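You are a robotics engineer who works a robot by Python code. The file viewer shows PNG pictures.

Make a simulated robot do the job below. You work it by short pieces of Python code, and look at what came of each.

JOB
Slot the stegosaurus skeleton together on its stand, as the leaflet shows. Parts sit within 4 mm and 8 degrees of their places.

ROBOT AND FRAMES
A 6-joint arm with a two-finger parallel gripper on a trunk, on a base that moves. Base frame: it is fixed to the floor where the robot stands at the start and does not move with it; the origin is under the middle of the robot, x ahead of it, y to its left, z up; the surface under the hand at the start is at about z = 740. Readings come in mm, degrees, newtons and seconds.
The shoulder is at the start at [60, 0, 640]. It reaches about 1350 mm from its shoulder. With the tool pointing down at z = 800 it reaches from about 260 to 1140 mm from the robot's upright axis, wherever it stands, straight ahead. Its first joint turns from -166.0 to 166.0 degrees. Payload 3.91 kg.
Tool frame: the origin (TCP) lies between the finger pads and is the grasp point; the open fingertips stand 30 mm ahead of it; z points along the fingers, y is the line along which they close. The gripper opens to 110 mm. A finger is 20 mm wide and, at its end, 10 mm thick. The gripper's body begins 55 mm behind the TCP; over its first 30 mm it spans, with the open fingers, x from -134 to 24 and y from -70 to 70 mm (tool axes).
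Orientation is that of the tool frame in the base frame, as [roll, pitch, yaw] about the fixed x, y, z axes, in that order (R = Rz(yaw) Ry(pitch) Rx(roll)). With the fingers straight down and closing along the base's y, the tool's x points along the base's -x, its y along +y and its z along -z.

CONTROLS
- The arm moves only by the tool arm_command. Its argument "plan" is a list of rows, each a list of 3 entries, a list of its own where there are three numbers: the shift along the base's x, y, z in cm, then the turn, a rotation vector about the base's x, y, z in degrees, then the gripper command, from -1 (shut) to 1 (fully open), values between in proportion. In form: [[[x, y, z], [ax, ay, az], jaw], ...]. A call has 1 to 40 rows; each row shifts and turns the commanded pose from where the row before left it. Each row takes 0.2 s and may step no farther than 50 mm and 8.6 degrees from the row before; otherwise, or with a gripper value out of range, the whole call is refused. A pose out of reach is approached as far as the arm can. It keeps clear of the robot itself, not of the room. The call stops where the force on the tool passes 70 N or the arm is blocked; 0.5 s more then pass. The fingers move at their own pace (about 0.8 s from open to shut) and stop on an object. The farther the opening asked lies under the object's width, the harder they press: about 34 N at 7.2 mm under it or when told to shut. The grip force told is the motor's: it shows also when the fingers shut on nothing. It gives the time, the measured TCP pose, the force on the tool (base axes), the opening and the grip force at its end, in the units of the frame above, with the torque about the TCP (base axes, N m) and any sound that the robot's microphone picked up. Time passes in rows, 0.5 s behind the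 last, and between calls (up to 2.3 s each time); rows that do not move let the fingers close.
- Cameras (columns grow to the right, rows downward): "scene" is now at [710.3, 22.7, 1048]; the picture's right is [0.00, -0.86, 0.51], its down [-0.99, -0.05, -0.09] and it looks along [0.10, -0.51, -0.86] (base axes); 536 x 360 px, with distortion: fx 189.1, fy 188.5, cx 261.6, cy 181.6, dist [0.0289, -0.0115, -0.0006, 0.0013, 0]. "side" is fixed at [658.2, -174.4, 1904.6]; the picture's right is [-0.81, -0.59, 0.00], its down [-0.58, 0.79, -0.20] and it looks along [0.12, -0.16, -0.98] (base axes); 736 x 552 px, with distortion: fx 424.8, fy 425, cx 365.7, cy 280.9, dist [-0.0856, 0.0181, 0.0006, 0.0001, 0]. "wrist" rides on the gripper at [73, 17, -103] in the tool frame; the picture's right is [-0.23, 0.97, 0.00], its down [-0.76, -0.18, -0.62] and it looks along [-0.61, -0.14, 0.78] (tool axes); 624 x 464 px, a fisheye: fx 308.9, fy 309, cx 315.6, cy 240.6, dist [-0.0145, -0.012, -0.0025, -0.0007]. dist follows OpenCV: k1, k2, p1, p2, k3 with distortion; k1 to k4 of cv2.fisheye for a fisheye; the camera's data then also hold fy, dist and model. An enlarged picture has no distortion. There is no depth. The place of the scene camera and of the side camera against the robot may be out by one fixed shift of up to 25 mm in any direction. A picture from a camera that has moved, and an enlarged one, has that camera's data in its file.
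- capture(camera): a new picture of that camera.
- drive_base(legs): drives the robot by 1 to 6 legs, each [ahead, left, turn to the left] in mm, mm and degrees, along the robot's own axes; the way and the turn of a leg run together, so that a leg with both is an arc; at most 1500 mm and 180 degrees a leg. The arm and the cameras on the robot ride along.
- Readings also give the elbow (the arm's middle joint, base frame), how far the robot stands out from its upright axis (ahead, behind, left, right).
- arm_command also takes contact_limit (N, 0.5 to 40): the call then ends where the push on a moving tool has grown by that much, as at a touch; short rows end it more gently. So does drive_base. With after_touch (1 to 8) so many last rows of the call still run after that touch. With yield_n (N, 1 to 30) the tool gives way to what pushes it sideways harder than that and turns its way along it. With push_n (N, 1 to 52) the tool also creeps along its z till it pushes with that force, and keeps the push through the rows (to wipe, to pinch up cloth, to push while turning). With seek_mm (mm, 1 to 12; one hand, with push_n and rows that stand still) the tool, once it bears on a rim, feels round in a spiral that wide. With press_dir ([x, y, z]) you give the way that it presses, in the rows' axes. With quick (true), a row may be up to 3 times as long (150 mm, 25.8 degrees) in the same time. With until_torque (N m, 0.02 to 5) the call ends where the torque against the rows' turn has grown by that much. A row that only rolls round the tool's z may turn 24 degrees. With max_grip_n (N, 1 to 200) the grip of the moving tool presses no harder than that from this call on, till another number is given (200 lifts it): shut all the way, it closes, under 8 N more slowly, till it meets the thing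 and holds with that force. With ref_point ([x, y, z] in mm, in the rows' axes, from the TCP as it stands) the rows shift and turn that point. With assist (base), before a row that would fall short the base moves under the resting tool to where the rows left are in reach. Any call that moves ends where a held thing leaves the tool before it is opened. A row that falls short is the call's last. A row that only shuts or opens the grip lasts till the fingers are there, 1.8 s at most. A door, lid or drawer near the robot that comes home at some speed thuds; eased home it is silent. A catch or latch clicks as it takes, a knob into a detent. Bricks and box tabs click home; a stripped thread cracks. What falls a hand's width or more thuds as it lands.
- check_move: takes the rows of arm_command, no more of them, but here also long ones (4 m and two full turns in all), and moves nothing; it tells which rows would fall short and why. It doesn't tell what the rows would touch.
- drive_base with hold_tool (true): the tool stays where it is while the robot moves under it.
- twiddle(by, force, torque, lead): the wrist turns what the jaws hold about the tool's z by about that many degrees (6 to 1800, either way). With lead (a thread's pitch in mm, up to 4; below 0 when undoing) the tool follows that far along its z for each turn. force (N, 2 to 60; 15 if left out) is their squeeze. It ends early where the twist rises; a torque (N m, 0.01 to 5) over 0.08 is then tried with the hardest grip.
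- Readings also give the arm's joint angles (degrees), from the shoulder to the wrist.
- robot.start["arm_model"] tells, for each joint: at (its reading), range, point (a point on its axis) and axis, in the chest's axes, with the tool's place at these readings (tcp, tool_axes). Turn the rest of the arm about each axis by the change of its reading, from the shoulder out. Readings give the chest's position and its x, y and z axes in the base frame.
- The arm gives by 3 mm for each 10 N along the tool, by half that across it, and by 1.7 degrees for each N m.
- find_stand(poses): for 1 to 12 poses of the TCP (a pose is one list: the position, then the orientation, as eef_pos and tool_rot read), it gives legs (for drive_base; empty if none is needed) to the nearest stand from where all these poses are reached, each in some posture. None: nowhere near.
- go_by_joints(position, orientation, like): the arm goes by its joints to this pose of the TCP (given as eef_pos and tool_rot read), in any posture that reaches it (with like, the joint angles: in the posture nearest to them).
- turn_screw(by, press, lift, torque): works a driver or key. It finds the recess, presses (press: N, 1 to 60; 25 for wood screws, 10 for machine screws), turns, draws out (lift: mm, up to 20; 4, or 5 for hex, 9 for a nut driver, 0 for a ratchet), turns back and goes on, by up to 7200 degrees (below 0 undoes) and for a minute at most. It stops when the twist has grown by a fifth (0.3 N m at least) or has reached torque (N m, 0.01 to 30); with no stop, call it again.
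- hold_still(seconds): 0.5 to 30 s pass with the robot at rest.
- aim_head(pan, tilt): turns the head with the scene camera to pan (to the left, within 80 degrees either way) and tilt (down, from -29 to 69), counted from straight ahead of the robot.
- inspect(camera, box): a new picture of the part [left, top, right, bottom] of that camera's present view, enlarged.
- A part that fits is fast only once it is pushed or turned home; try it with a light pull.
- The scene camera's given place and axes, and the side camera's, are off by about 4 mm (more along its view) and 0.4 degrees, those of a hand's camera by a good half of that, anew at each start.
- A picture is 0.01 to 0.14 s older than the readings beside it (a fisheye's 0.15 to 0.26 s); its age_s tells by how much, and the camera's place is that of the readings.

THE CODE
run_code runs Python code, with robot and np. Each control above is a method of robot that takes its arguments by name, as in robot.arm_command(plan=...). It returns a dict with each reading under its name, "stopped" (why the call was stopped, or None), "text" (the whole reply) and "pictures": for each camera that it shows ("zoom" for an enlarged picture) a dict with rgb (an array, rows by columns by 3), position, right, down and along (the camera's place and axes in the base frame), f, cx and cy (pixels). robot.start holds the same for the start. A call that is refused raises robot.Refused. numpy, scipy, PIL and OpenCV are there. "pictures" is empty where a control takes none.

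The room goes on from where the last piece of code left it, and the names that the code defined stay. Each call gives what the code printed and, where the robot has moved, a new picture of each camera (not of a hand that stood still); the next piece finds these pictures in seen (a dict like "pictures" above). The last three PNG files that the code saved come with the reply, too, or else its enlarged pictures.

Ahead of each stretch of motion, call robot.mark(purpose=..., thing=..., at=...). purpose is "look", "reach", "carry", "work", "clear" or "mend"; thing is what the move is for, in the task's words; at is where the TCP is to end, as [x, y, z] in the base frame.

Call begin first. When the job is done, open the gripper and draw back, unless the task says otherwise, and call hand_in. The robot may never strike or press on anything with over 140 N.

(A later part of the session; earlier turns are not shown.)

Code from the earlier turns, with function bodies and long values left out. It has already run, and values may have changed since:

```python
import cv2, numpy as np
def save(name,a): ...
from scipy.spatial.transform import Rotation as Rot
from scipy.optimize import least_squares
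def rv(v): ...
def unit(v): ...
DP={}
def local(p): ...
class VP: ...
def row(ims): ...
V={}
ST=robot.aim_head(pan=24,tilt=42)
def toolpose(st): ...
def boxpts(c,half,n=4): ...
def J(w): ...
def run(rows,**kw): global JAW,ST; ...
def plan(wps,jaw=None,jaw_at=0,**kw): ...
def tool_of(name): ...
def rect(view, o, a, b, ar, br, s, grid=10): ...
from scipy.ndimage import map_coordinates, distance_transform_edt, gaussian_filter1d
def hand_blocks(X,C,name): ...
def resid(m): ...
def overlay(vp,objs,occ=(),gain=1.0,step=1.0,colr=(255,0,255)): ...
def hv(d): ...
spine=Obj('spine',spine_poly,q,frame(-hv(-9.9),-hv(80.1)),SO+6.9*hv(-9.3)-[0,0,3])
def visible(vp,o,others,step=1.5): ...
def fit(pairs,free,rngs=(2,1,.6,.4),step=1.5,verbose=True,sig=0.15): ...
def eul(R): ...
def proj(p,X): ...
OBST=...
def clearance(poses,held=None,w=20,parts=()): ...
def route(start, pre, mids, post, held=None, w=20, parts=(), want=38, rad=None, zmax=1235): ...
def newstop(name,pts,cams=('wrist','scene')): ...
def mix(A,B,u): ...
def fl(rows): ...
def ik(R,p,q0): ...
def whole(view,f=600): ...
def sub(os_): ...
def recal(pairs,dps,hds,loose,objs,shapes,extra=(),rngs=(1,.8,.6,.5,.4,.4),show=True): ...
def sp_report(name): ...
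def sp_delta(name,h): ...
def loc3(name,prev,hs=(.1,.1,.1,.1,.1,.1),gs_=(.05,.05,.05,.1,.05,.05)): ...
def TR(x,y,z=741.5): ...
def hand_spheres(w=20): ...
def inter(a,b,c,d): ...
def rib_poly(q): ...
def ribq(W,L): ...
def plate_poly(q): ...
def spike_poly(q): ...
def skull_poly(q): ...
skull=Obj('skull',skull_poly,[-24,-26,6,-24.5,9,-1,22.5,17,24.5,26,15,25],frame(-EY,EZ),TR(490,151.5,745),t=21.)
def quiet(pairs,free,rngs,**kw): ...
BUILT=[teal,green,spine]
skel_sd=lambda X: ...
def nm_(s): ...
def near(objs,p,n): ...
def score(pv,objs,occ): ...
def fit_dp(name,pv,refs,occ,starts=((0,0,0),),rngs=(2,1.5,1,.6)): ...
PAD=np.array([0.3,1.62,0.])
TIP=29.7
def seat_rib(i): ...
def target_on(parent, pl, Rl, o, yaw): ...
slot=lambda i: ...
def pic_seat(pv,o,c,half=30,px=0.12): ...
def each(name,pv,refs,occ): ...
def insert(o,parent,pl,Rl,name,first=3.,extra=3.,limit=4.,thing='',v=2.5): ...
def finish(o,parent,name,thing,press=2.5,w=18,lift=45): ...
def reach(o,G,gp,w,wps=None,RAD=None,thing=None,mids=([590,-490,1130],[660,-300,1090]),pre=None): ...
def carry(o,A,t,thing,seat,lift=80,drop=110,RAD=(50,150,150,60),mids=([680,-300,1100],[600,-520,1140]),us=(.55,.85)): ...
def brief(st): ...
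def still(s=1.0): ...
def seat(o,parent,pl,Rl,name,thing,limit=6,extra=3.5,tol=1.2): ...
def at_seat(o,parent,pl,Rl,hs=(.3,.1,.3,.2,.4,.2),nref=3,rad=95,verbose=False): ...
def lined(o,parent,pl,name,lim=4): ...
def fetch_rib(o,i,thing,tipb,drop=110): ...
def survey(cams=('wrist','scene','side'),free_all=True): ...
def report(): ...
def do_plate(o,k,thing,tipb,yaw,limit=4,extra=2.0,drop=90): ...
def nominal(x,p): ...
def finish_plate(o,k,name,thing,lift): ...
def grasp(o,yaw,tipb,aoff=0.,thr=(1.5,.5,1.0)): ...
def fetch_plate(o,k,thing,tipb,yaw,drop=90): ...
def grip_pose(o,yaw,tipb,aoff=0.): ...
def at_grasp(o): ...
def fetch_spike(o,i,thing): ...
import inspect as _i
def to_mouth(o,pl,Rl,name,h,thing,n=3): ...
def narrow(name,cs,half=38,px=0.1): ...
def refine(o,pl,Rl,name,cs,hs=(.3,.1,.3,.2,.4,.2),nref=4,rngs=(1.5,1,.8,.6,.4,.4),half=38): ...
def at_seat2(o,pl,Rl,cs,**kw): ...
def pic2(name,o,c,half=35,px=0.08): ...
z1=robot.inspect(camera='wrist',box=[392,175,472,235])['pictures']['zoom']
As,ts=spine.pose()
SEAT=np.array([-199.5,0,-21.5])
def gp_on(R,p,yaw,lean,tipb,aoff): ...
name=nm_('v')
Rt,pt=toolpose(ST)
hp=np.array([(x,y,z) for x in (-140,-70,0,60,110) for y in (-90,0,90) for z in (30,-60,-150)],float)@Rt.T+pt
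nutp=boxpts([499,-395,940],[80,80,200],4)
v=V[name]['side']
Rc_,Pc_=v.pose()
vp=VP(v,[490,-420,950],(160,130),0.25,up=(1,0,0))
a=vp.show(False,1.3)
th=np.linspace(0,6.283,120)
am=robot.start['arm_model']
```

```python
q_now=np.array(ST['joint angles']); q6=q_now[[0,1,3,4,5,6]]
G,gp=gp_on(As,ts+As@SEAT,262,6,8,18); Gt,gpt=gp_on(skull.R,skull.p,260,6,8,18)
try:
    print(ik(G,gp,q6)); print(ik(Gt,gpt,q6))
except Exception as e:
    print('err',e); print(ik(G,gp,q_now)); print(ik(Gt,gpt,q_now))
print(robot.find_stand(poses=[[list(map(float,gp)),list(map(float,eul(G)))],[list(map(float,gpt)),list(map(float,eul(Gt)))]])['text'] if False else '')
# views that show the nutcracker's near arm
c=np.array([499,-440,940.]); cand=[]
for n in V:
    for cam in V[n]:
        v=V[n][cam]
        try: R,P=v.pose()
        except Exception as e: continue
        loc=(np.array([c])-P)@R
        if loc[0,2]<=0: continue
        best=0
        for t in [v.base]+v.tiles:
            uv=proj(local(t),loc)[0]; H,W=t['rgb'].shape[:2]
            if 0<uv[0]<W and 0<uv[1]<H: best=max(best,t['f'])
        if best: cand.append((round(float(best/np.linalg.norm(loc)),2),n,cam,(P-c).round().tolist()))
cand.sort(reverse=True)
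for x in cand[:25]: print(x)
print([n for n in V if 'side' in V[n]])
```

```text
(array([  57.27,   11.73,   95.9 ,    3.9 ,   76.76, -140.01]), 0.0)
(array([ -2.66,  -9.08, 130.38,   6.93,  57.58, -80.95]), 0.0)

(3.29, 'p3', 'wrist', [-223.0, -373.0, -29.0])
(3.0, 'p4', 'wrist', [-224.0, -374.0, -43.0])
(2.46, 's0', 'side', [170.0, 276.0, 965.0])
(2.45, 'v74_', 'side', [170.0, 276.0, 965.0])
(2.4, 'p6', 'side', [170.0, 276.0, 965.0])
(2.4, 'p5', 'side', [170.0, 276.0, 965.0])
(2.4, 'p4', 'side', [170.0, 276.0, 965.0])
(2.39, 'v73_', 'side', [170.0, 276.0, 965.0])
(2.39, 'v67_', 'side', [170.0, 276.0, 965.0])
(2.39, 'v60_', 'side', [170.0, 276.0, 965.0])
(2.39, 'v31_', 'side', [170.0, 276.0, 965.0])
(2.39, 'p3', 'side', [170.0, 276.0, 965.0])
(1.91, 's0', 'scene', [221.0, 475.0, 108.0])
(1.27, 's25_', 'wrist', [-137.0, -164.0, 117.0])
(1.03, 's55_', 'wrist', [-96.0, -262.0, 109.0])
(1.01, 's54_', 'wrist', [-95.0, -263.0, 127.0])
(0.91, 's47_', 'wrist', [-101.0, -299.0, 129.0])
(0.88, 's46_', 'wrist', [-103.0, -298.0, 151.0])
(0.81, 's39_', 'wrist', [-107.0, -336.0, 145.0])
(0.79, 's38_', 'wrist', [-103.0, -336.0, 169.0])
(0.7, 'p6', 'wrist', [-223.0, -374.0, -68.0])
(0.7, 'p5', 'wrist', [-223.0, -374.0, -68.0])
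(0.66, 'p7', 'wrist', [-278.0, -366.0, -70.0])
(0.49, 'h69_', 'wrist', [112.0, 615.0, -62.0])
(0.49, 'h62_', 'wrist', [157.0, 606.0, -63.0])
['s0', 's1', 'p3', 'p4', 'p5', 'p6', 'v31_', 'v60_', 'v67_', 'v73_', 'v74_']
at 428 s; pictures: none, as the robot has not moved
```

```python
ims=[]
for n,cam in [('p3','wrist'),('s0','scene'),('s25_','wrist')]:
    vp=VP(V[n][cam],[490,-430,950],(130,200),0.42); a=vp.show(False,1.2)
    for z in (850,900,950,1000,1050,1100):
        for q in vp.proj(np.c_[499+58*np.cos(th),-395+58*np.sin(th),np.full(120,z)]): cv2.circle(a,(int(q[0]),int(q[1])),1,(0,255,255),-1)
        q=vp.proj(np.array([[499,-453,z]],float))[0]; cv2.circle(a,(int(q[0]),int(q[1])),4,(255,0,255),-1); cv2.putText(a,str(z),(int(q[0])+5,int(q[1])),0,0.5,(255,0,255))
    ims.append(a)
save('o1.png',row(ims))
ims=[]
for n in ['s0','s1','p3','p5']:
    R1,p1=tool_of(n); v=V[n]['side']; vp=VP(v,p1+R1@[0,0,-100],(150,150),0.32,up=(1,0,0)); a=vp.show(False,1.2); Pc_=v.pose()[1]
    for s in hand_spheres(16)[[21]]:
        X=p1+R1@s[:3]; uv=vp.proj(X[None])[0]; r=s[3]*vp.f/np.linalg.norm(X-Pc_); cv2.circle(a,(int(uv[0]),int(uv[1])),int(r),(255,0,255),1,cv2.LINE_AA)
    ims.append(a)
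save('o2.png',np.vstack([np.hstack(ims[:2]),np.hstack(ims[2:])]))
```

```text
Traceback (most recent call last):
  File "code127", line 11, in <module>
    R1,p1=tool_of(n); v=V[n]['side']; vp=VP(v,p1+R1@[0,0,-100],(150,150),0.32,up=(1,0,0)); a=vp.show(False,1.2); Pc_=v.pose()[1]
          ~~~~~~~^^^
  File "code13", line 15, in tool_of
    R,p=tool_from(V[name]['wrist']); d=DP.get(name)
                  ~~~~~~~^^^^^^^^^
KeyError: 'wrist'
at 428 s; pictures: o1.png
```

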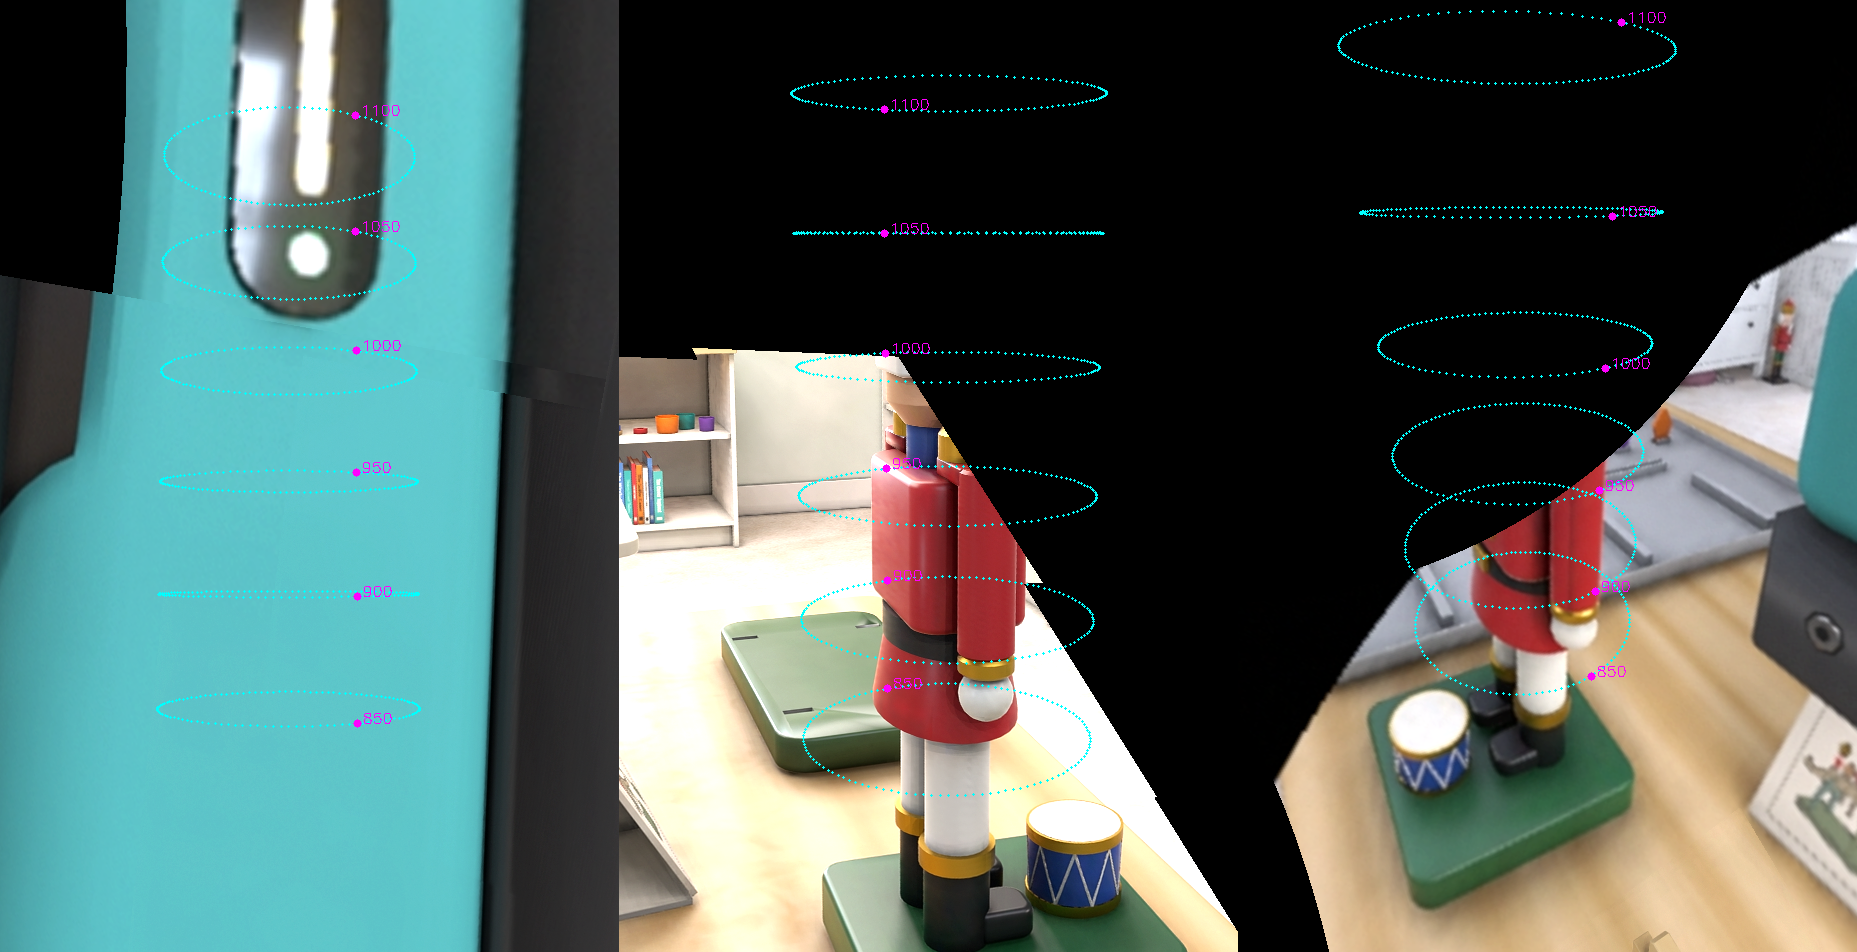

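```python
ims=[]
for n in ['s0','p3','p5','v60_']:
    R1,p1=tool_of(n); v=V[n]['side']; vp=VP(v,p1+R1@[0,0,-100],(150,150),0.34,up=(1,0,0)); a=vp.show(False,1.2); Pc_=v.pose()[1]
    for s in hand_spheres(16)[[21]]:
        X=p1+R1@s[:3]; uv=vp.proj(X[None])[0]; r=s[3]*vp.f/np.linalg.norm(X-Pc_); cv2.circle(a,(int(uv[0]),int(uv[1])),int(r),(255,0,255),1,cv2.LINE_AA)
    print(n,(R1.T@(Pc_-p1)).round()); ims.append(a)
save('o2.png',np.vstack([np.hstack(ims[:2]),np.hstack(ims[2:])]))
```

```text
s0 [ -81. -245. -890.]
p3 [-718. -905.  187.]
p5 [-729. -938.  188.]
v60_ [ 730.  167. -883.]
at 428 s; pictures: o2.png
```

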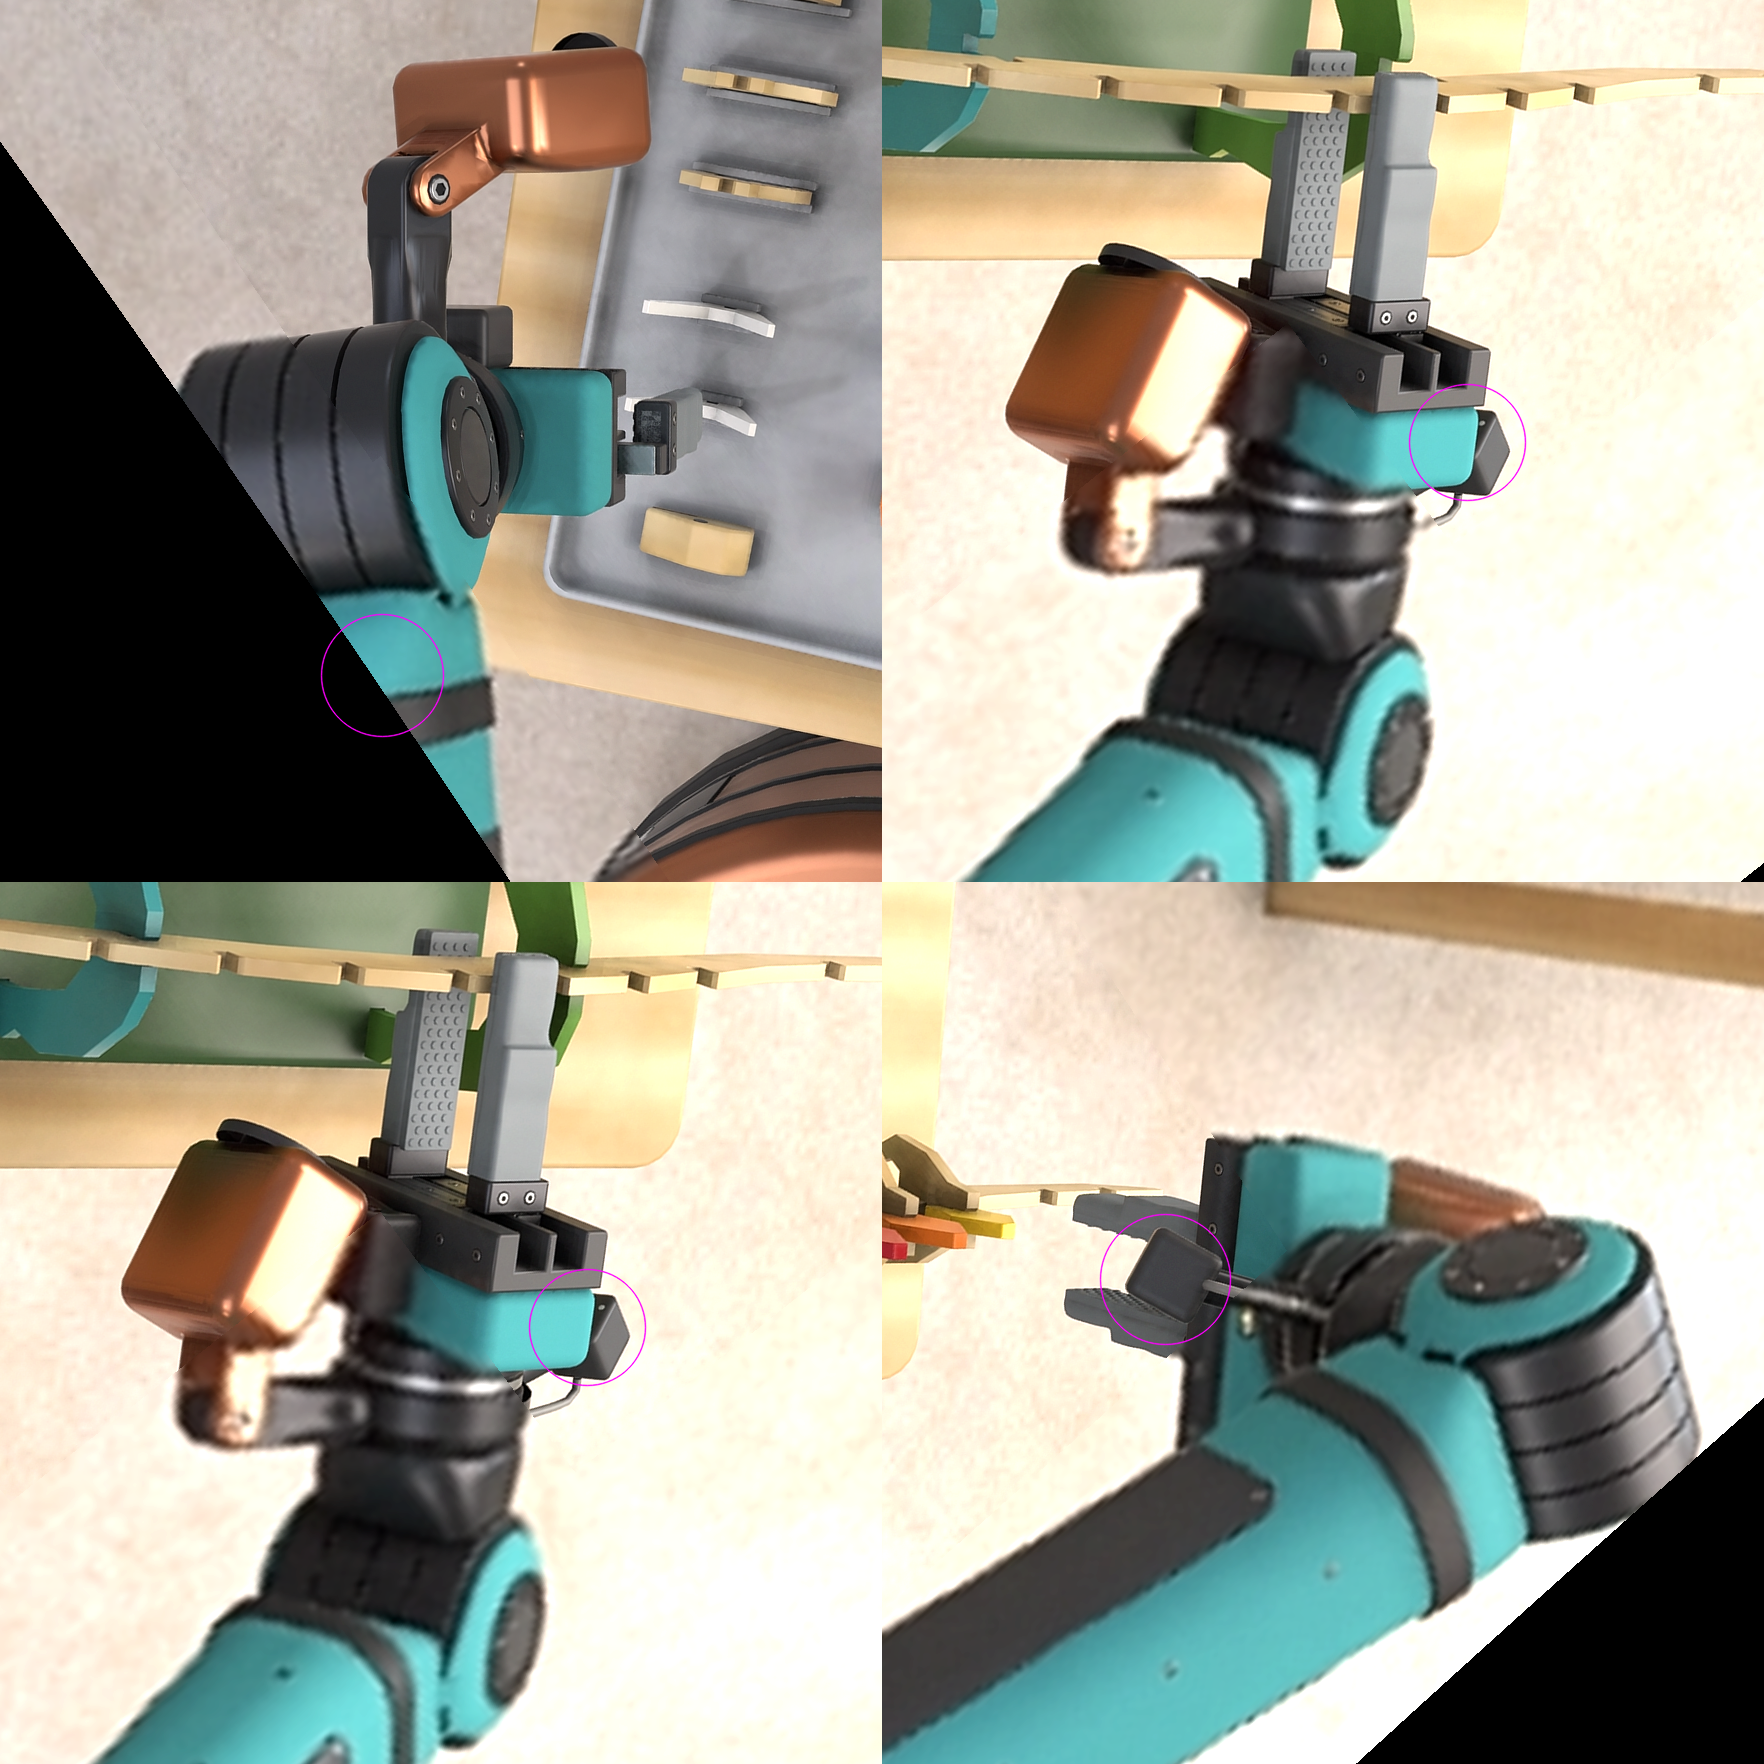

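```python
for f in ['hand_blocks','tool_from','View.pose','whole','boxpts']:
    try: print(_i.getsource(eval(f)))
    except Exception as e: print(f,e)
```

```text
at 428 s; pictures: none, as the robot has not moved
```

```python
from scipy.spatial import ConvexHull
# a0,a1,b1,a2,b2,a3,b3,a4,b4,a5 | hw,r | eye a,b,r,out | mouth a0,a1,b0,b1,out
SKQ=np.array([-25,-25,7,-1,21.5,17,22,25,14,25, 11,2.0, -1,16,3.2,0.3, -25,-3,3,4.6,0.1],float)
def sk_cent(q=SKQ):
    r=q[11]; P=np.array([(q[0],r),(q[1],q[2]),(q[3],q[4]),(q[5],q[6]),(q[7],q[8]),(q[9],r)])
    return np.array([(a,s*(q[10]-r),b) for s in (-1,1) for a,b in P])
def sk_pts(S,q=SKQ):
    L=np.zeros((len(S),3)); C=sk_cent(q); k=S[:,0]==0
    L[k]=C[S[k,1].astype(int)]*(1-S[k,3:4])+C[S[k,2].astype(int)]*S[k,3:4]
    k=S[:,0]==1; L[k]=np.c_[q[12]+q[14]*np.cos(S[k,3]),S[k,1]*(q[10]+q[15]*S[k,2]),q[13]+q[14]*np.sin(S[k,3])]
    k=S[:,0]==2; L[k]=np.c_[q[16]+(q[17]-q[16])*S[k,3],S[k,1]*(q[10]+q[20]),q[18]+(q[19]-q[18])*S[k,2]]
    return L
def sk_vis(vp,others,step):
    name=vp.view.name; R,p=skull.pose(name); pic=vp.pic(); Cw=pic['position']; c=(Cw-p)@R; C=sk_cent(); uvc=proj(pic,C@R.T+p); h=ConvexHull(uvc).vertices; mid=uvc.mean(0); S=[];N=[]
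    for i,j in zip(h,np.roll(h,-1)):
        L=np.linalg.norm(C[i]-C[j]); e=uvc[j]-uvc[i]
        if np.linalg.norm(e)<12 or not (abs(i-j)==6 or (i//6==j//6 and (i-j)%6 in (1,5))): continue
        n=unit(np.array([e[1],-e[0]])); n*=np.sign(n@(uvc[i]-mid)); ee=min(1.0/L,.4)
        for u in np.linspace(ee,1-ee,max(2,int(L/step/1.5))): S.append((0,i,j,u)); N.append(n)
    sd=np.sign(c[1]); cosv=abs(c[1]-sd*11)/np.linalg.norm(c-[0,sd*11,12])
    if abs(c[1])>11 and cosv>0.2:
        S2=[(1,sd,float(np.cos(t)*c[0]+np.sin(t)*(c[2]-16)<0),t) for t in np.linspace(0,2*np.pi,20,endpoint=False)]; T2=[(-np.sin(s[3]),0,np.cos(s[3])) for s in S2]
        for b in (0,1):
            for u in np.linspace(.08,.92,10): S2.append((2,sd,b,u)); T2.append((1,0,0))
        for b in (.35,.5,.65): S2.append((2,sd,b,1)); T2.append((0,0,1))
        X=sk_pts(np.array(S2,float))@R.T+p; t=proj(pic,X+0.2*np.array(T2)@R.T)-proj(pic,X); t/=np.linalg.norm(t,axis=1,keepdims=True)
        S+=S2; N+=list(np.c_[t[:,1],-t[:,0]])
    S=np.array(S,float); N=np.array(N); X=sk_pts(S)@R.T+p; ppm=vp.f/np.linalg.norm(X-Cw,axis=1); rr=(S[:,0]==0)*SKQ[11]
    uv=proj(pic,X)+N*(rr*ppm)[:,None]; X=X+rr[:,None]*(N[:,:1]*pic['right']+N[:,1:]*pic['down'])
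    ok=(uv[:,0]>8)&(uv[:,0]<vp.W-9)&(uv[:,1]>8)&(uv[:,1]<vp.H-9); S,N,X,uv,ppm=S[ok],N[ok],X[ok],uv[ok],ppm[ok]
    if not hasattr(vp,'ok2'): vp.ok2=cv2.erode(vp.ok.astype(np.uint8),np.ones((15,15),np.uint8))>0
    hid=~vp.ok2[uv[:,1].astype(int),uv[:,0].astype(int)]
    for b in others:
        if b is not skull and not b.hole and len(X): hid|=b.blocks(X,Cw,name,1.0)
    if 'wrist' in V[name] and len(X): hid|=hand_blocks(X,Cw,name)
    return S[~hid],X[~hid],uv[~hid],np.c_[N[:,1],-N[:,0]][~hid]
if '_vis0' not in globals(): _vis0=visible; _res0=resid
def visible(vp,o,others,step=1.5): return sk_vis(vp,others,step) if o is skull else _vis0(vp,o,others,step)
def resid(m):
    if m['o'] is not skull: return _res0(m)
    S=m['S']; return ((m['vp'].proj(skull.W(sk_pts(S),m['vp'].view.name))-m['q'])*m['n']).sum(1)/m['ppm']+(S[:,0]==0)*SKQ[11]
def sk_outer(q):
    C=sk_cent()[:6][:,[0,2]]; t=np.linspace(0,2*np.pi,8,endpoint=False); P=(C[:,None]+SKQ[11]*np.c_[np.cos(t),np.sin(t)][None]).reshape(-1,2); return P[ConvexHull(P).vertices][::-1]
skull.fn=sk_outer; skull.t=22.
skull.p=skull.p+skull.R@[-0.6,-2,-2.0]
SV=[('g68_','wrist'),('g61_','wrist'),('g2','scene'),('g1','scene'),('s0','wrist'),('h69_','wrist')]
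c=skull.p+[0,0,11]; skv=[VP(V[n][cam],c,(36,36),0.12) for n,cam in SV]
print([DP.get(n) for n,cam in SV])
ims=[overlay(v,[skull],gain=1.1) for v in skv]; save('o1.png',np.vstack([np.hstack(ims[i:i+3]) for i in (0,3)]))
```

```text
[array([-2.2 ,  3.28, -0.38, -0.  , -0.  , -0.01]), array([-0.97,  4.22, -0.14, -0.  , -0.04,  0.  ]), array([ 0.28,  1.22, -0.37,  0.07,  0.03,  0.09]), array([-0.56,  0.64,  0.31,  0.12,  0.08, -0.02]), None, array([0., 0., 0., 0., 0., 0.])]
at 428 s; pictures: o1.png
```

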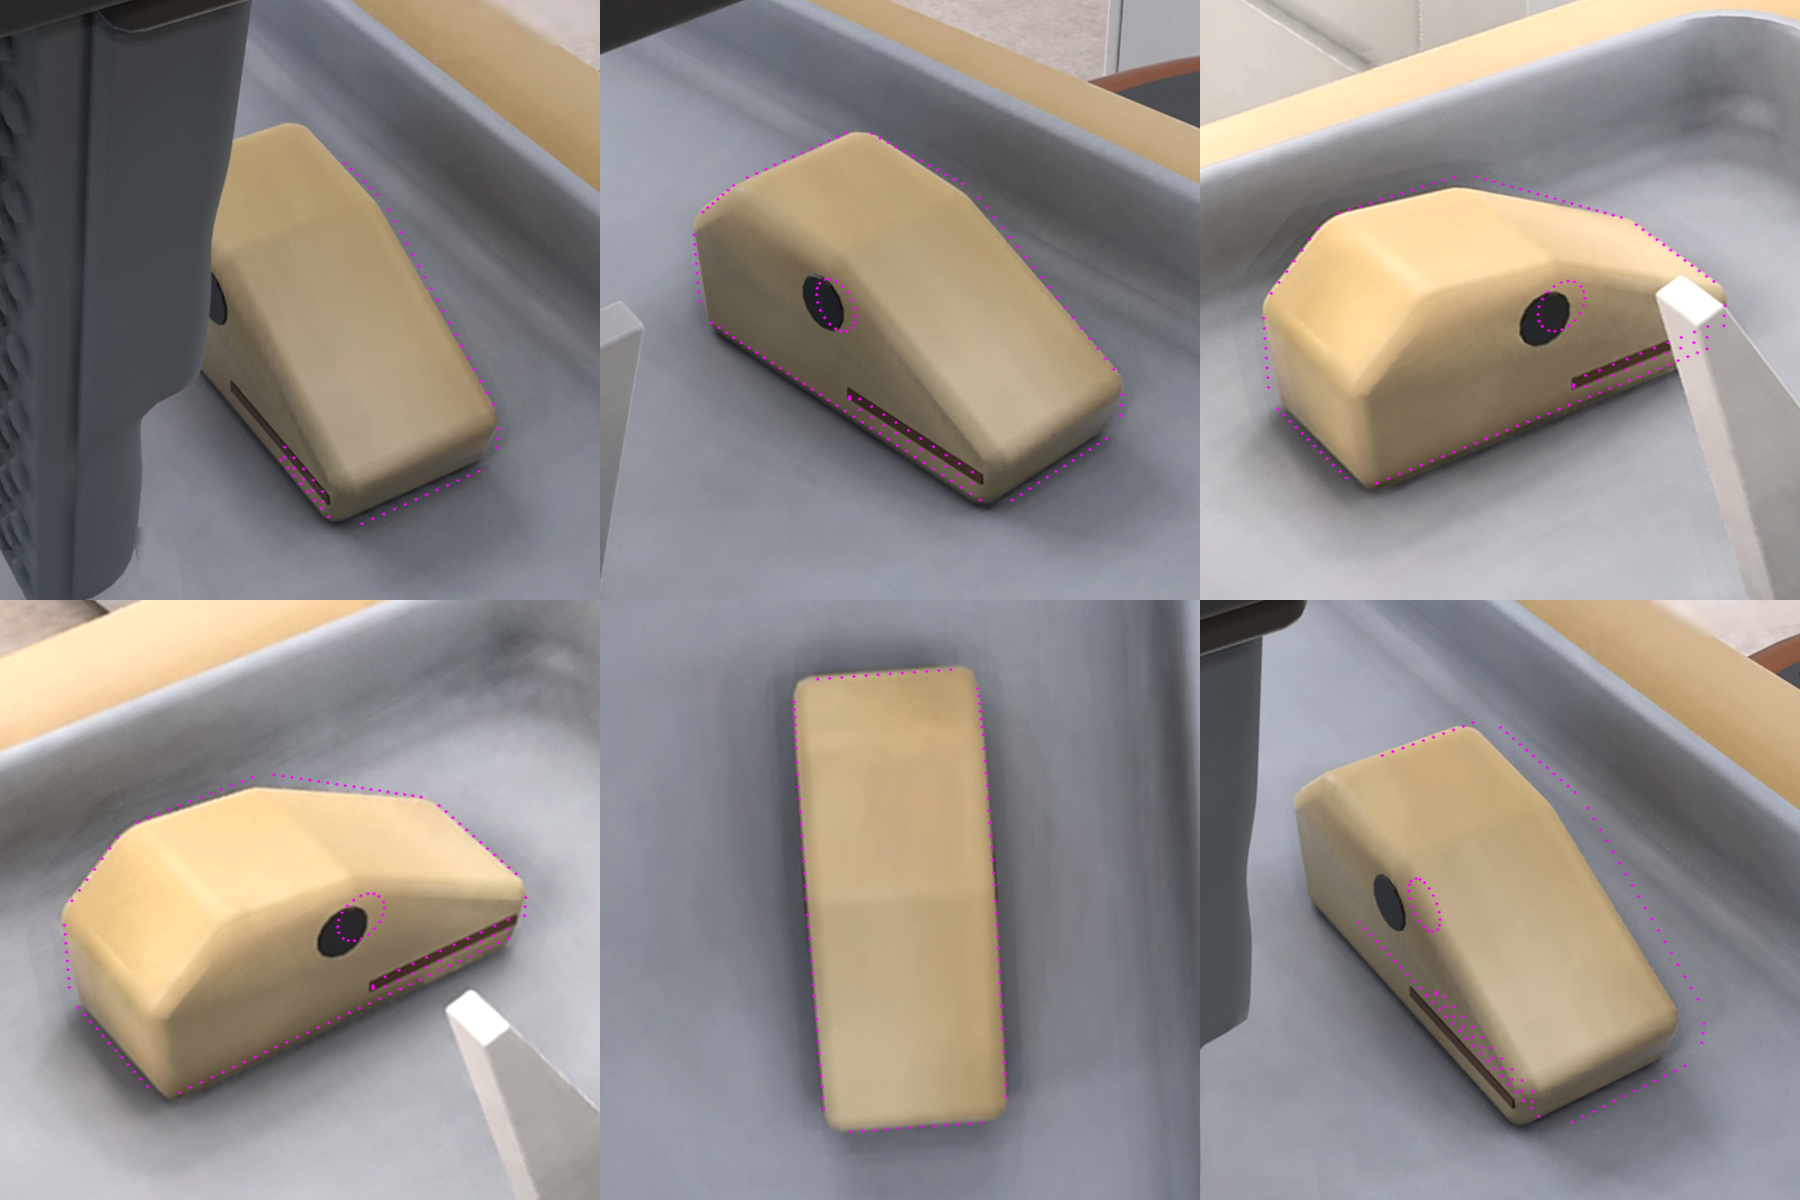

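```python
SKQ[12:14]=[1.0,15.3]; SKQ[18:20]=[4.0,5.5]; SKQ[3:5]=[-0.5,20.8]
DP['h69_'][:]=DP['g68_']+[-1,0,0,0,0,0]; DP['s0']=np.zeros(6)
dps={n:DP[n].copy() for n,cam in SV}
pri=np.array([1,1,1,1.5,1,1.5,1,1,1,1, .4,.5, 1.5,1,.4,.2, .01,1,.7,.7,.1])
for rngs in ((2,1.5,1),(1,.8,.6,.5,.4)):
    sd=fit([(v,[skull],[]) for v in skv],[(SKQ,None,pri),(skull.d,None,[.5,.5,.5,.1,.1,.5])]+[(DP[n],[0,1,2],1.5,dps[n][:3]) for n,cam in SV],rngs=rngs,step=0.7); skull.bake()
print(SKQ,sd[:21]); print(skull.p,eul(skull.R),[DP[n][:3]-dps[n][:3] for n,cam in SV])
ims=[overlay(v,[skull],gain=1.1) for v in skv]; save('o1.png',np.vstack([np.hstack(ims[i:i+3]) for i in (0,3)]))
```

```text
g68_/wr/skull n77/77 med0.01  g61_/wr/skull n191/191 med0.02  g2/sc/skull n181/191 med0.04  g1/sc/skull n191/191 med0.03  s0/wr/skull n138/138 med0.02  h69_/wr/skull n153/153 med0.02
g68_/wr/skull n77/77 med0.01  g61_/wr/skull n190/190 med0.02  g2/sc/skull n178/190 med0.03  g1/sc/skull n190/190 med0.02  s0/wr/skull n138/138 med0.02  h69_/wr/skull n153/153 med0.02
[-23.54 -25.33   7.68   0.01  20.77  16.54  22.56  25.09  15.1   23.64  11.     1.83   1.23  15.58   3.46   0.2  -25.    -2.72   3.91   5.65   0.1 ] [0.41 0.4  0.14 0.47 0.17 0.41 0.15 0.4  0.2  0.41 0.04 0.18 0.37 0.14 0.06 0.11 0.01 0.38 0.17 0.17 0.08]
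[506.75  64.93 743.89] [   0.03   -0.06 -100.12] [array([-0.04,  0.39,  0.18]), array([0.  , 0.11, 0.06]), array([-0.35,  0.26,  0.02]), array([-0.22,  0.43,  0.18]), array([-0.05,  0.22, -0.09]), array([ 1.03, -1.13,  0.99])]
at 428 s; pictures: o1.png
```

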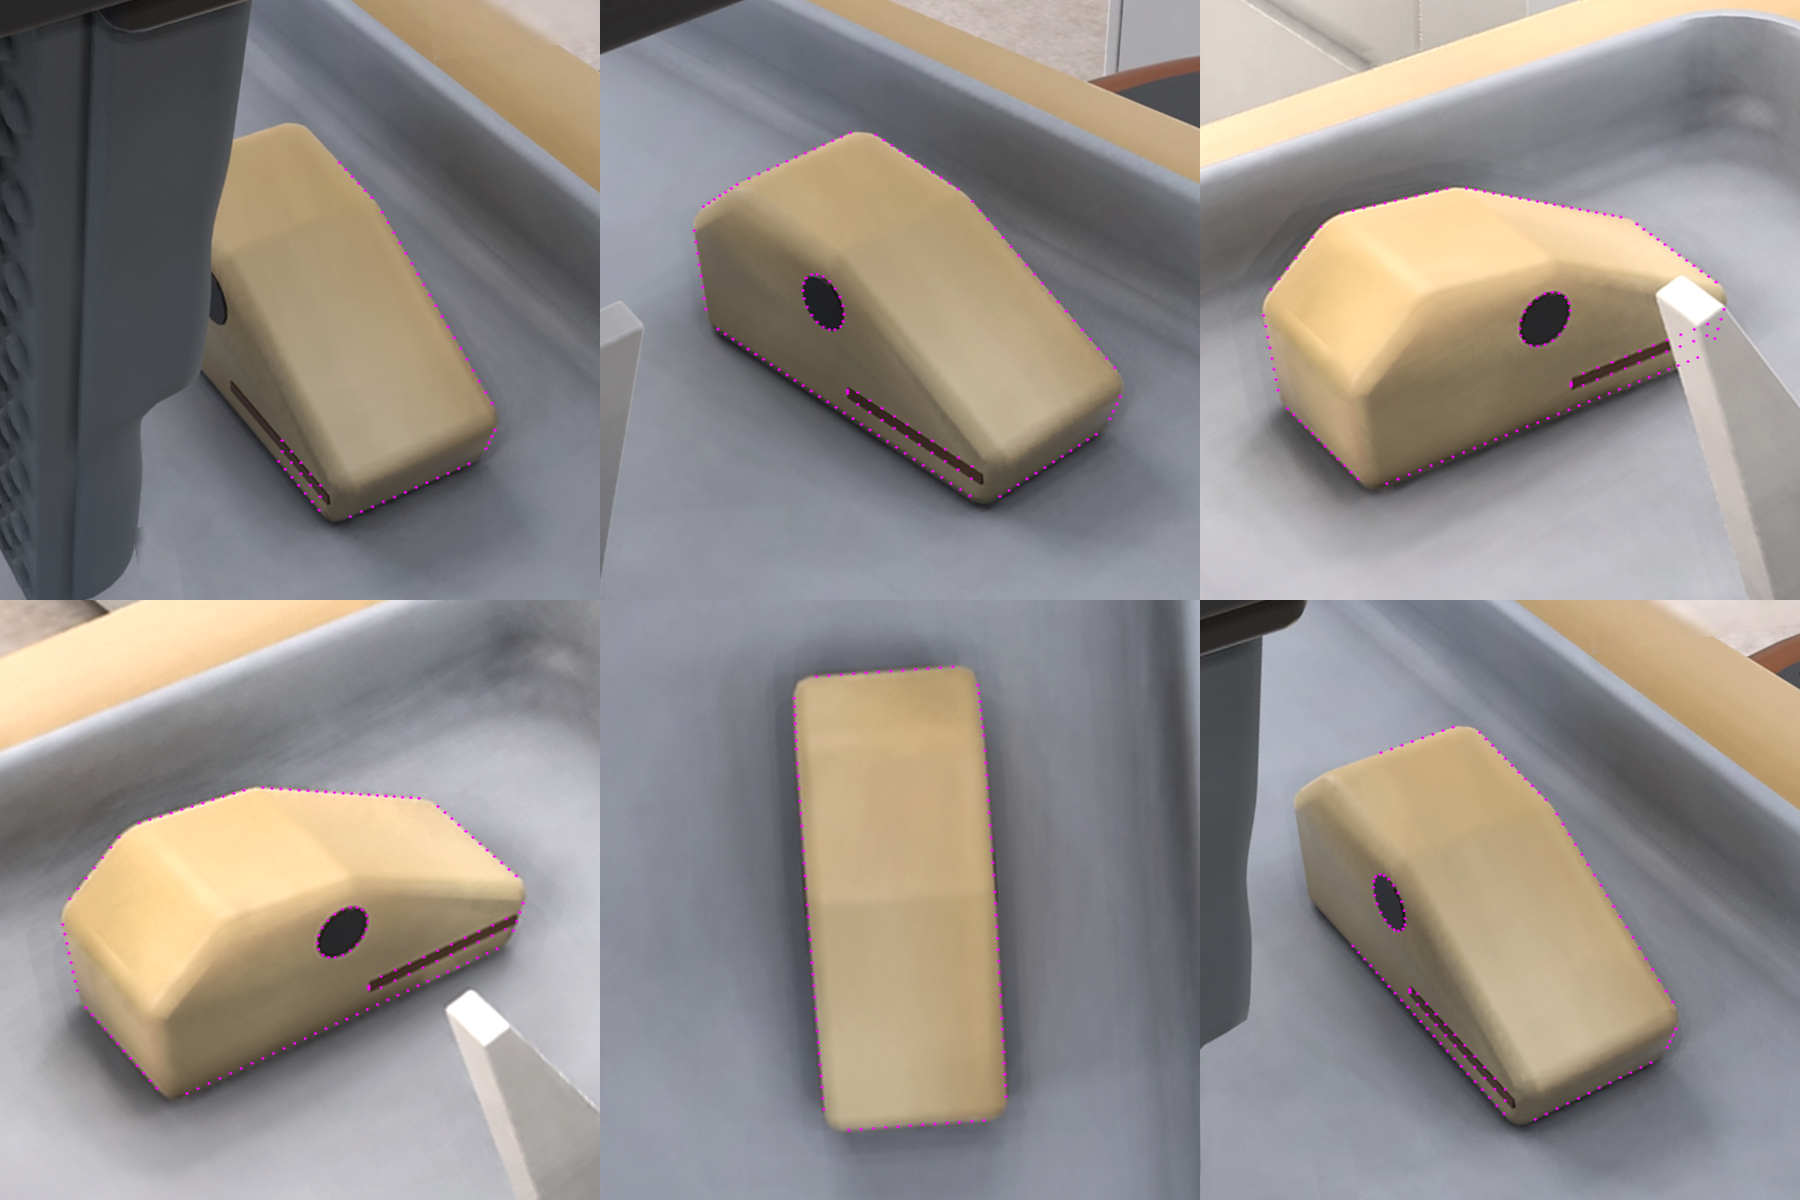

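```python
im=np.rot90(z1['rgb'],2).astype(np.float32)
p0=np.array([1425-1248,390.]); p1=np.array([1794-1248,289.]); u=unit(p1-p0)
wv=unit(np.array([10,43.]))  # along the ribs in the picture
ss=np.arange(-20,400,.2); tt=np.arange(-45,45,.2)
Gd=p0+ss[None,:,None]*u+tt[:,None,None]*wv
rc=np.stack([map_coordinates(im[...,k],[Gd[...,1],Gd[...,0]],order=3) for k in range(3)],-1).clip(0,255)
a=rc.astype(np.uint8).copy()
for s in range(0,400,10): cv2.line(a,(int((s+20)/.2),0),(int((s+20)/.2),10 if s%50 else 25),(255,0,0),1)
save('o1.png',a)
g=rc.mean(-1)
from scipy.signal import find_peaks
for t0,t1 in ((-4,-2),(2,4),(-13,-9),(9,13)):
    pr=g[(tt>=t0)&(tt<=t1)].mean(0); pk,_=find_peaks(-pr,prominence=6); print((t0,t1),'dark',ss[pk].round(1).tolist()); pk,_=find_peaks(pr,prominence=25); print('   light',ss[pk].round(1).tolist())
print(spine.q[:9],spine.q[18:20])
```

```text
(-4, -2) dark [-18.4, -0.0, 44.6, 49.6, 80.4, 89.6, 94.2, 104.0, 110.2, 120.2, 125.0, 135.0, 150.6, 155.6, 181.4, 186.0, 197.4, 211.2, 226.4, 231.8, 241.4, 246.0, 256.0, 262.0, 271.2, 275.4, 284.6, 329.6, 335.0, 355.4, 361.4, 381.2]
   light [-3.6, 41.2, 68.0, 265.4, 292.4, 332.2, 342.8, 358.4, 385.6]
(2, 4) dark [-18.0, 0.4, 44.6, 71.8, 89.6, 95.2, 105.0, 110.0, 120.2, 126.0, 150.6, 156.6, 181.0, 186.8, 211.4, 216.8, 226.2, 231.6, 241.0, 246.8, 261.6, 271.8, 275.4, 293.6, 330.6, 334.2, 356.6, 360.8, 377.0]
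   light [-3.2, 41.6, 67.6, 92.4, 123.0, 153.6, 184.0, 214.0, 244.0, 268.0, 327.4, 332.4, 352.0, 358.8, 397.8]
(-13, -9) dark [-19.0, 18.6, 70.8, 88.6, 94.2, 104.0, 109.4, 119.2, 125.2, 150.0, 155.6, 180.4, 186.0, 210.6, 216.2, 225.2, 231.4, 240.2, 246.2, 261.0, 271.2, 274.8, 329.8, 334.0, 355.8, 360.4]
   light [-15.2, 67.0, 91.6, 122.2, 152.8, 183.2, 213.2, 228.4, 243.2, 267.2, 273.0, 278.8, 331.8, 337.0, 358.2, 396.8]
(9, 13) dark [-17.6, 21.4, 72.2, 90.0, 95.8, 105.2, 110.8, 120.4, 126.6, 151.0, 157.2, 181.4, 187.4, 211.4, 217.4, 226.4, 232.4, 241.4, 247.4, 262.0, 272.2, 275.8, 330.8, 334.8, 356.8, 361.4]
   light [68.4, 92.8, 123.6, 154.0, 184.4, 214.4, 229.6, 244.4, 268.2, 274.0, 279.8, 332.8, 338.0, 359.0, 397.8]
[-114.76  -76.64  -38.51   -0.4    37.69   75.76  113.82  189.96  224.08] [-95.81  56.67]
at 428 s; pictures: none, as the robot has not moved
```

```python
s_=np.array([92.2,122.9,153.4,183.8,213.8,243.8,273.5,332.35,358.6]); a_=spine.q[:9]
f_=lambda x,s:(x[0]*s+x[1])/(1+x[2]*s)
r_=least_squares(lambda x:f_(x,s_)-a_,[1.25,-228,0.],x_scale=[1,100,1e-3]); print(r_.fun.round(2),f_(r_.x,np.array([0.2,44.6,49.6,381.2])))
```

```text
[ 0.   -0.   -0.03  0.07 -0.07  0.04  0.02 -0.07  0.04] [-227.56 -173.38 -167.25  253.74]
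at 428 s; pictures: none, as the robot has not moved
```

```python
SEAT=np.array([-200.3,0,-21.5]); LEAN=7
save('o1.png',rect(V['s0']['wrist'],skull.p+[0,0,12],skull.R[:,0],-skull.R[:,1],(-80,80),(-70,70),6,grid=10))
o=skull; G,gp=grip_pose(o,260,6.5,17); print(gp,eul(G),G[:,0])
R0,p0=toolpose(ST); RAD=[40,150,150,50]
wps=route((R0,p0),[(R0,p0+[0,0,70])],[(mix(R0,G,.2),[560,-600,1130]),(mix(R0,G,.5),[650,-320,1090])],[(G,gp+[0,0,105]),(G,gp)],None,w=36,rad=RAD)
rows,poses=plan(wps,jaw=J(36),jaw_at=0.5,rad=RAD,a1=7); cl=clearance(poses,None,36); c3=clearance(poses,None,36,parts=BUILT)[0]
print(cl,min((v[0],k) for k,v in c3.items() if k not in OBST),len(rows)); print(robot.check_move(plan=fl(rows))['text'])
```

```text
[504.76  44.68 779.93] [-179.97    6.94 -100.12] [-0.17 -0.98 -0.12]
via [[610.0, -426.0, 1126.0], [581.0, -280.0, 1088.0]]
({'nut': (37, 14, 2), 'leaf': (140, 14, 7), 'door': (121, 14, 18)}, 1147, 32) (57, 'spike1') 32
every row is in reach
at 428 s; pictures: scene, wrist, side, o1.png
```

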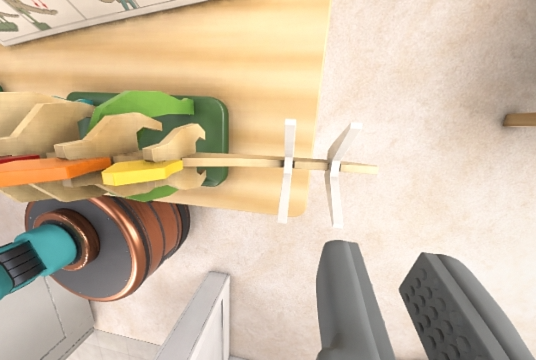

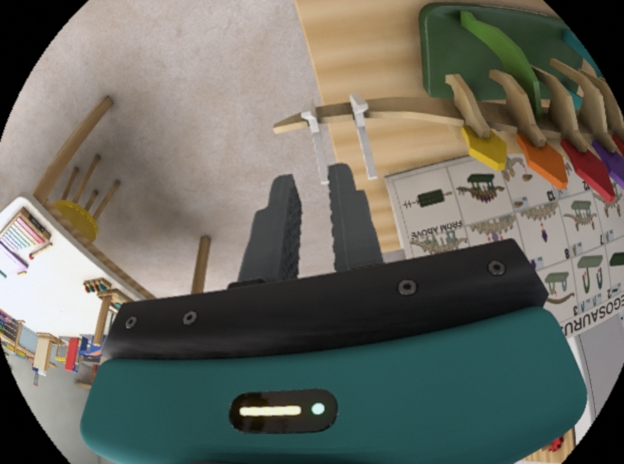

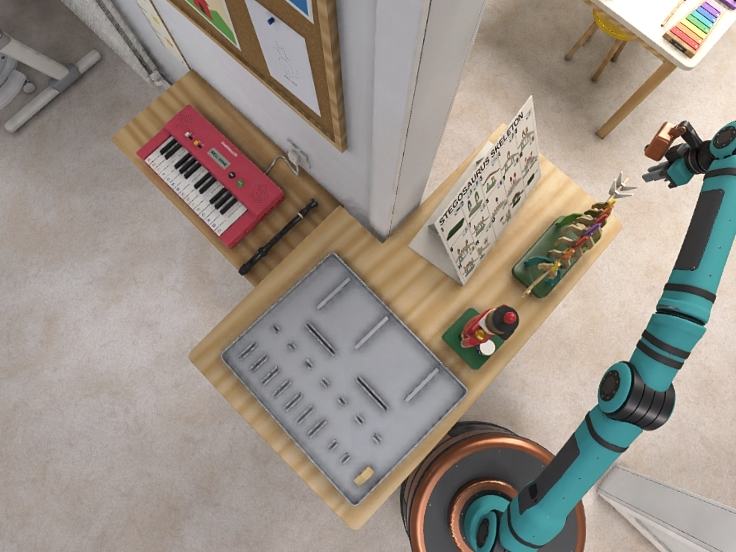

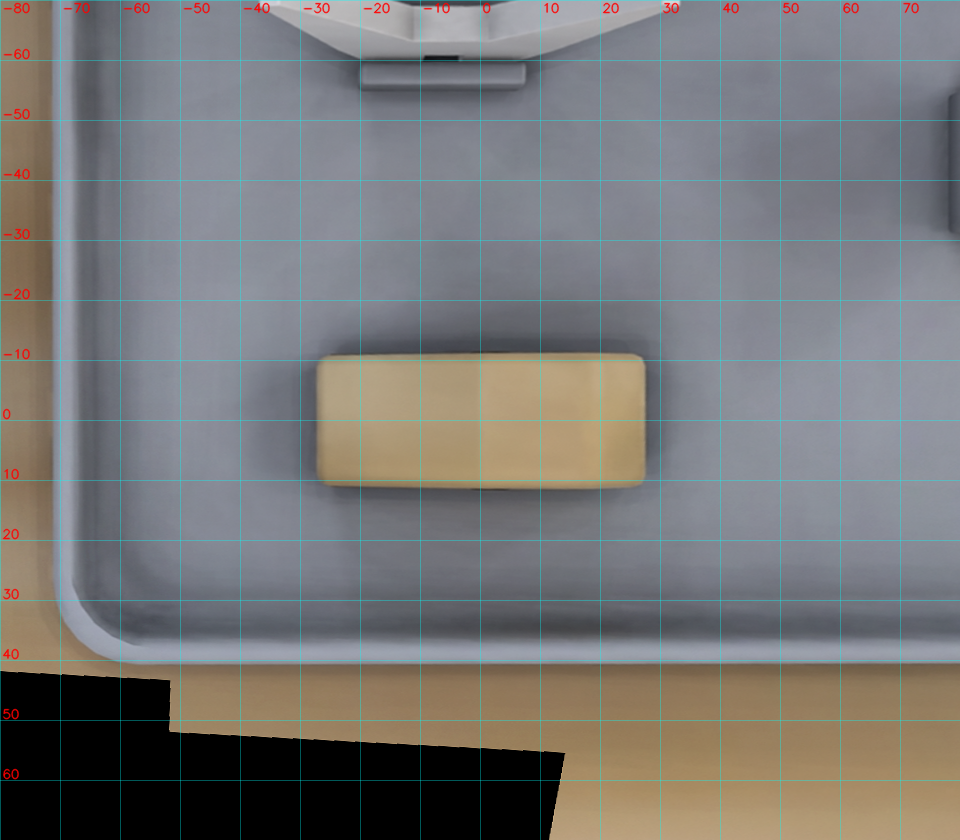

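```python
tg=gp+[1,-1.5,3.5]
wps=route((R0,p0),[(R0,p0+[0,0,70])],[(mix(R0,G,.2),[610,-430,1130]),(mix(R0,G,.5),[590,-280,1090])],[(G,tg+[0,0,105]),(G,tg)],None,w=36,rad=RAD)
reach(o,G,tg,36,wps=wps,RAD=RAD,thing='skull') if False else None
rows,poses=plan(wps,jaw=J(36),jaw_at=1.0,rad=RAD,a1=7); cl=clearance(poses,None,36); c3=clearance(poses,None,36,parts=BUILT)[0]; m3=min((v[0],k) for k,v in c3.items() if k not in OBST)
print(cl,m3); assert min(v[0] for v in cl[0].values())>25 and m3[0]>20 and 'every row' in robot.check_move(plan=fl(rows))['text']
robot.mark(purpose='reach',thing='skull',at=[float(a) for a in gp]); st=run(rows); assert not st['stopped']; still()
name=nm_('g'); newstop(name,boxpts(skull.p+[0,0,12],[16,30,14],4))
pv=narrow(name,[skull.p+[0,0,12]],half=40); Rt=tool_of(name)[0]
fit_dp(name,pv,[skull],[],starts=[Rt@np.array([x,y,0.]) for x in (-2.5,0,2.5) for y in (-2.5,0,2.5)])
fit([(v,[skull],[]) for v in pv],[(DP[name],None,[2,2,2,.12,.12,.12],np.r_[DP[name][:3],0,0,0])],rngs=(.6,.4),step=.7)
Rt,pt=tool_of(name); e=Rt.T@(gp-pt); dr=np.degrees(Rot.from_matrix(G@Rt.T).as_rotvec()); print('off (tool)',e,dr,'DP',DP[name])
save('o1.png',row([overlay(v,[skull]) for v in pv]))
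```

```text
via [[608.0, -431.0, 1127.0], [586.0, -283.0, 1089.0]]
({'nut': (37, 14, 2), 'leaf': (140, 14, 7), 'door': (121, 14, 18)}, 1147, 32) (57, 'spike1')
t 436.0 [505.2, 45.7, 782.9] [179.7, 7.0, -100.2] F [-0.1, 0.1, -0.3] w 36.2 g 0.1  []
t 437.0 [505.2, 45.7, 782.9] [179.7, 7.0, -100.2] F [-0.1, 1.0, 0.1] w 36.2 g 0.0  ['mean force: [-0.22, 0.15, 0.05]']
g75_/wr/skull n147/147 med0.04  g75_/sc/skull n129/132 med0.04
off (tool) [5.26 0.22 0.84] [-0.22 -0.31 -0.13] DP [ 0.92  1.8  -0.18 -0.02 -0.01  0.04]
at 437 s; pictures: scene, wrist, side, o1.png
```

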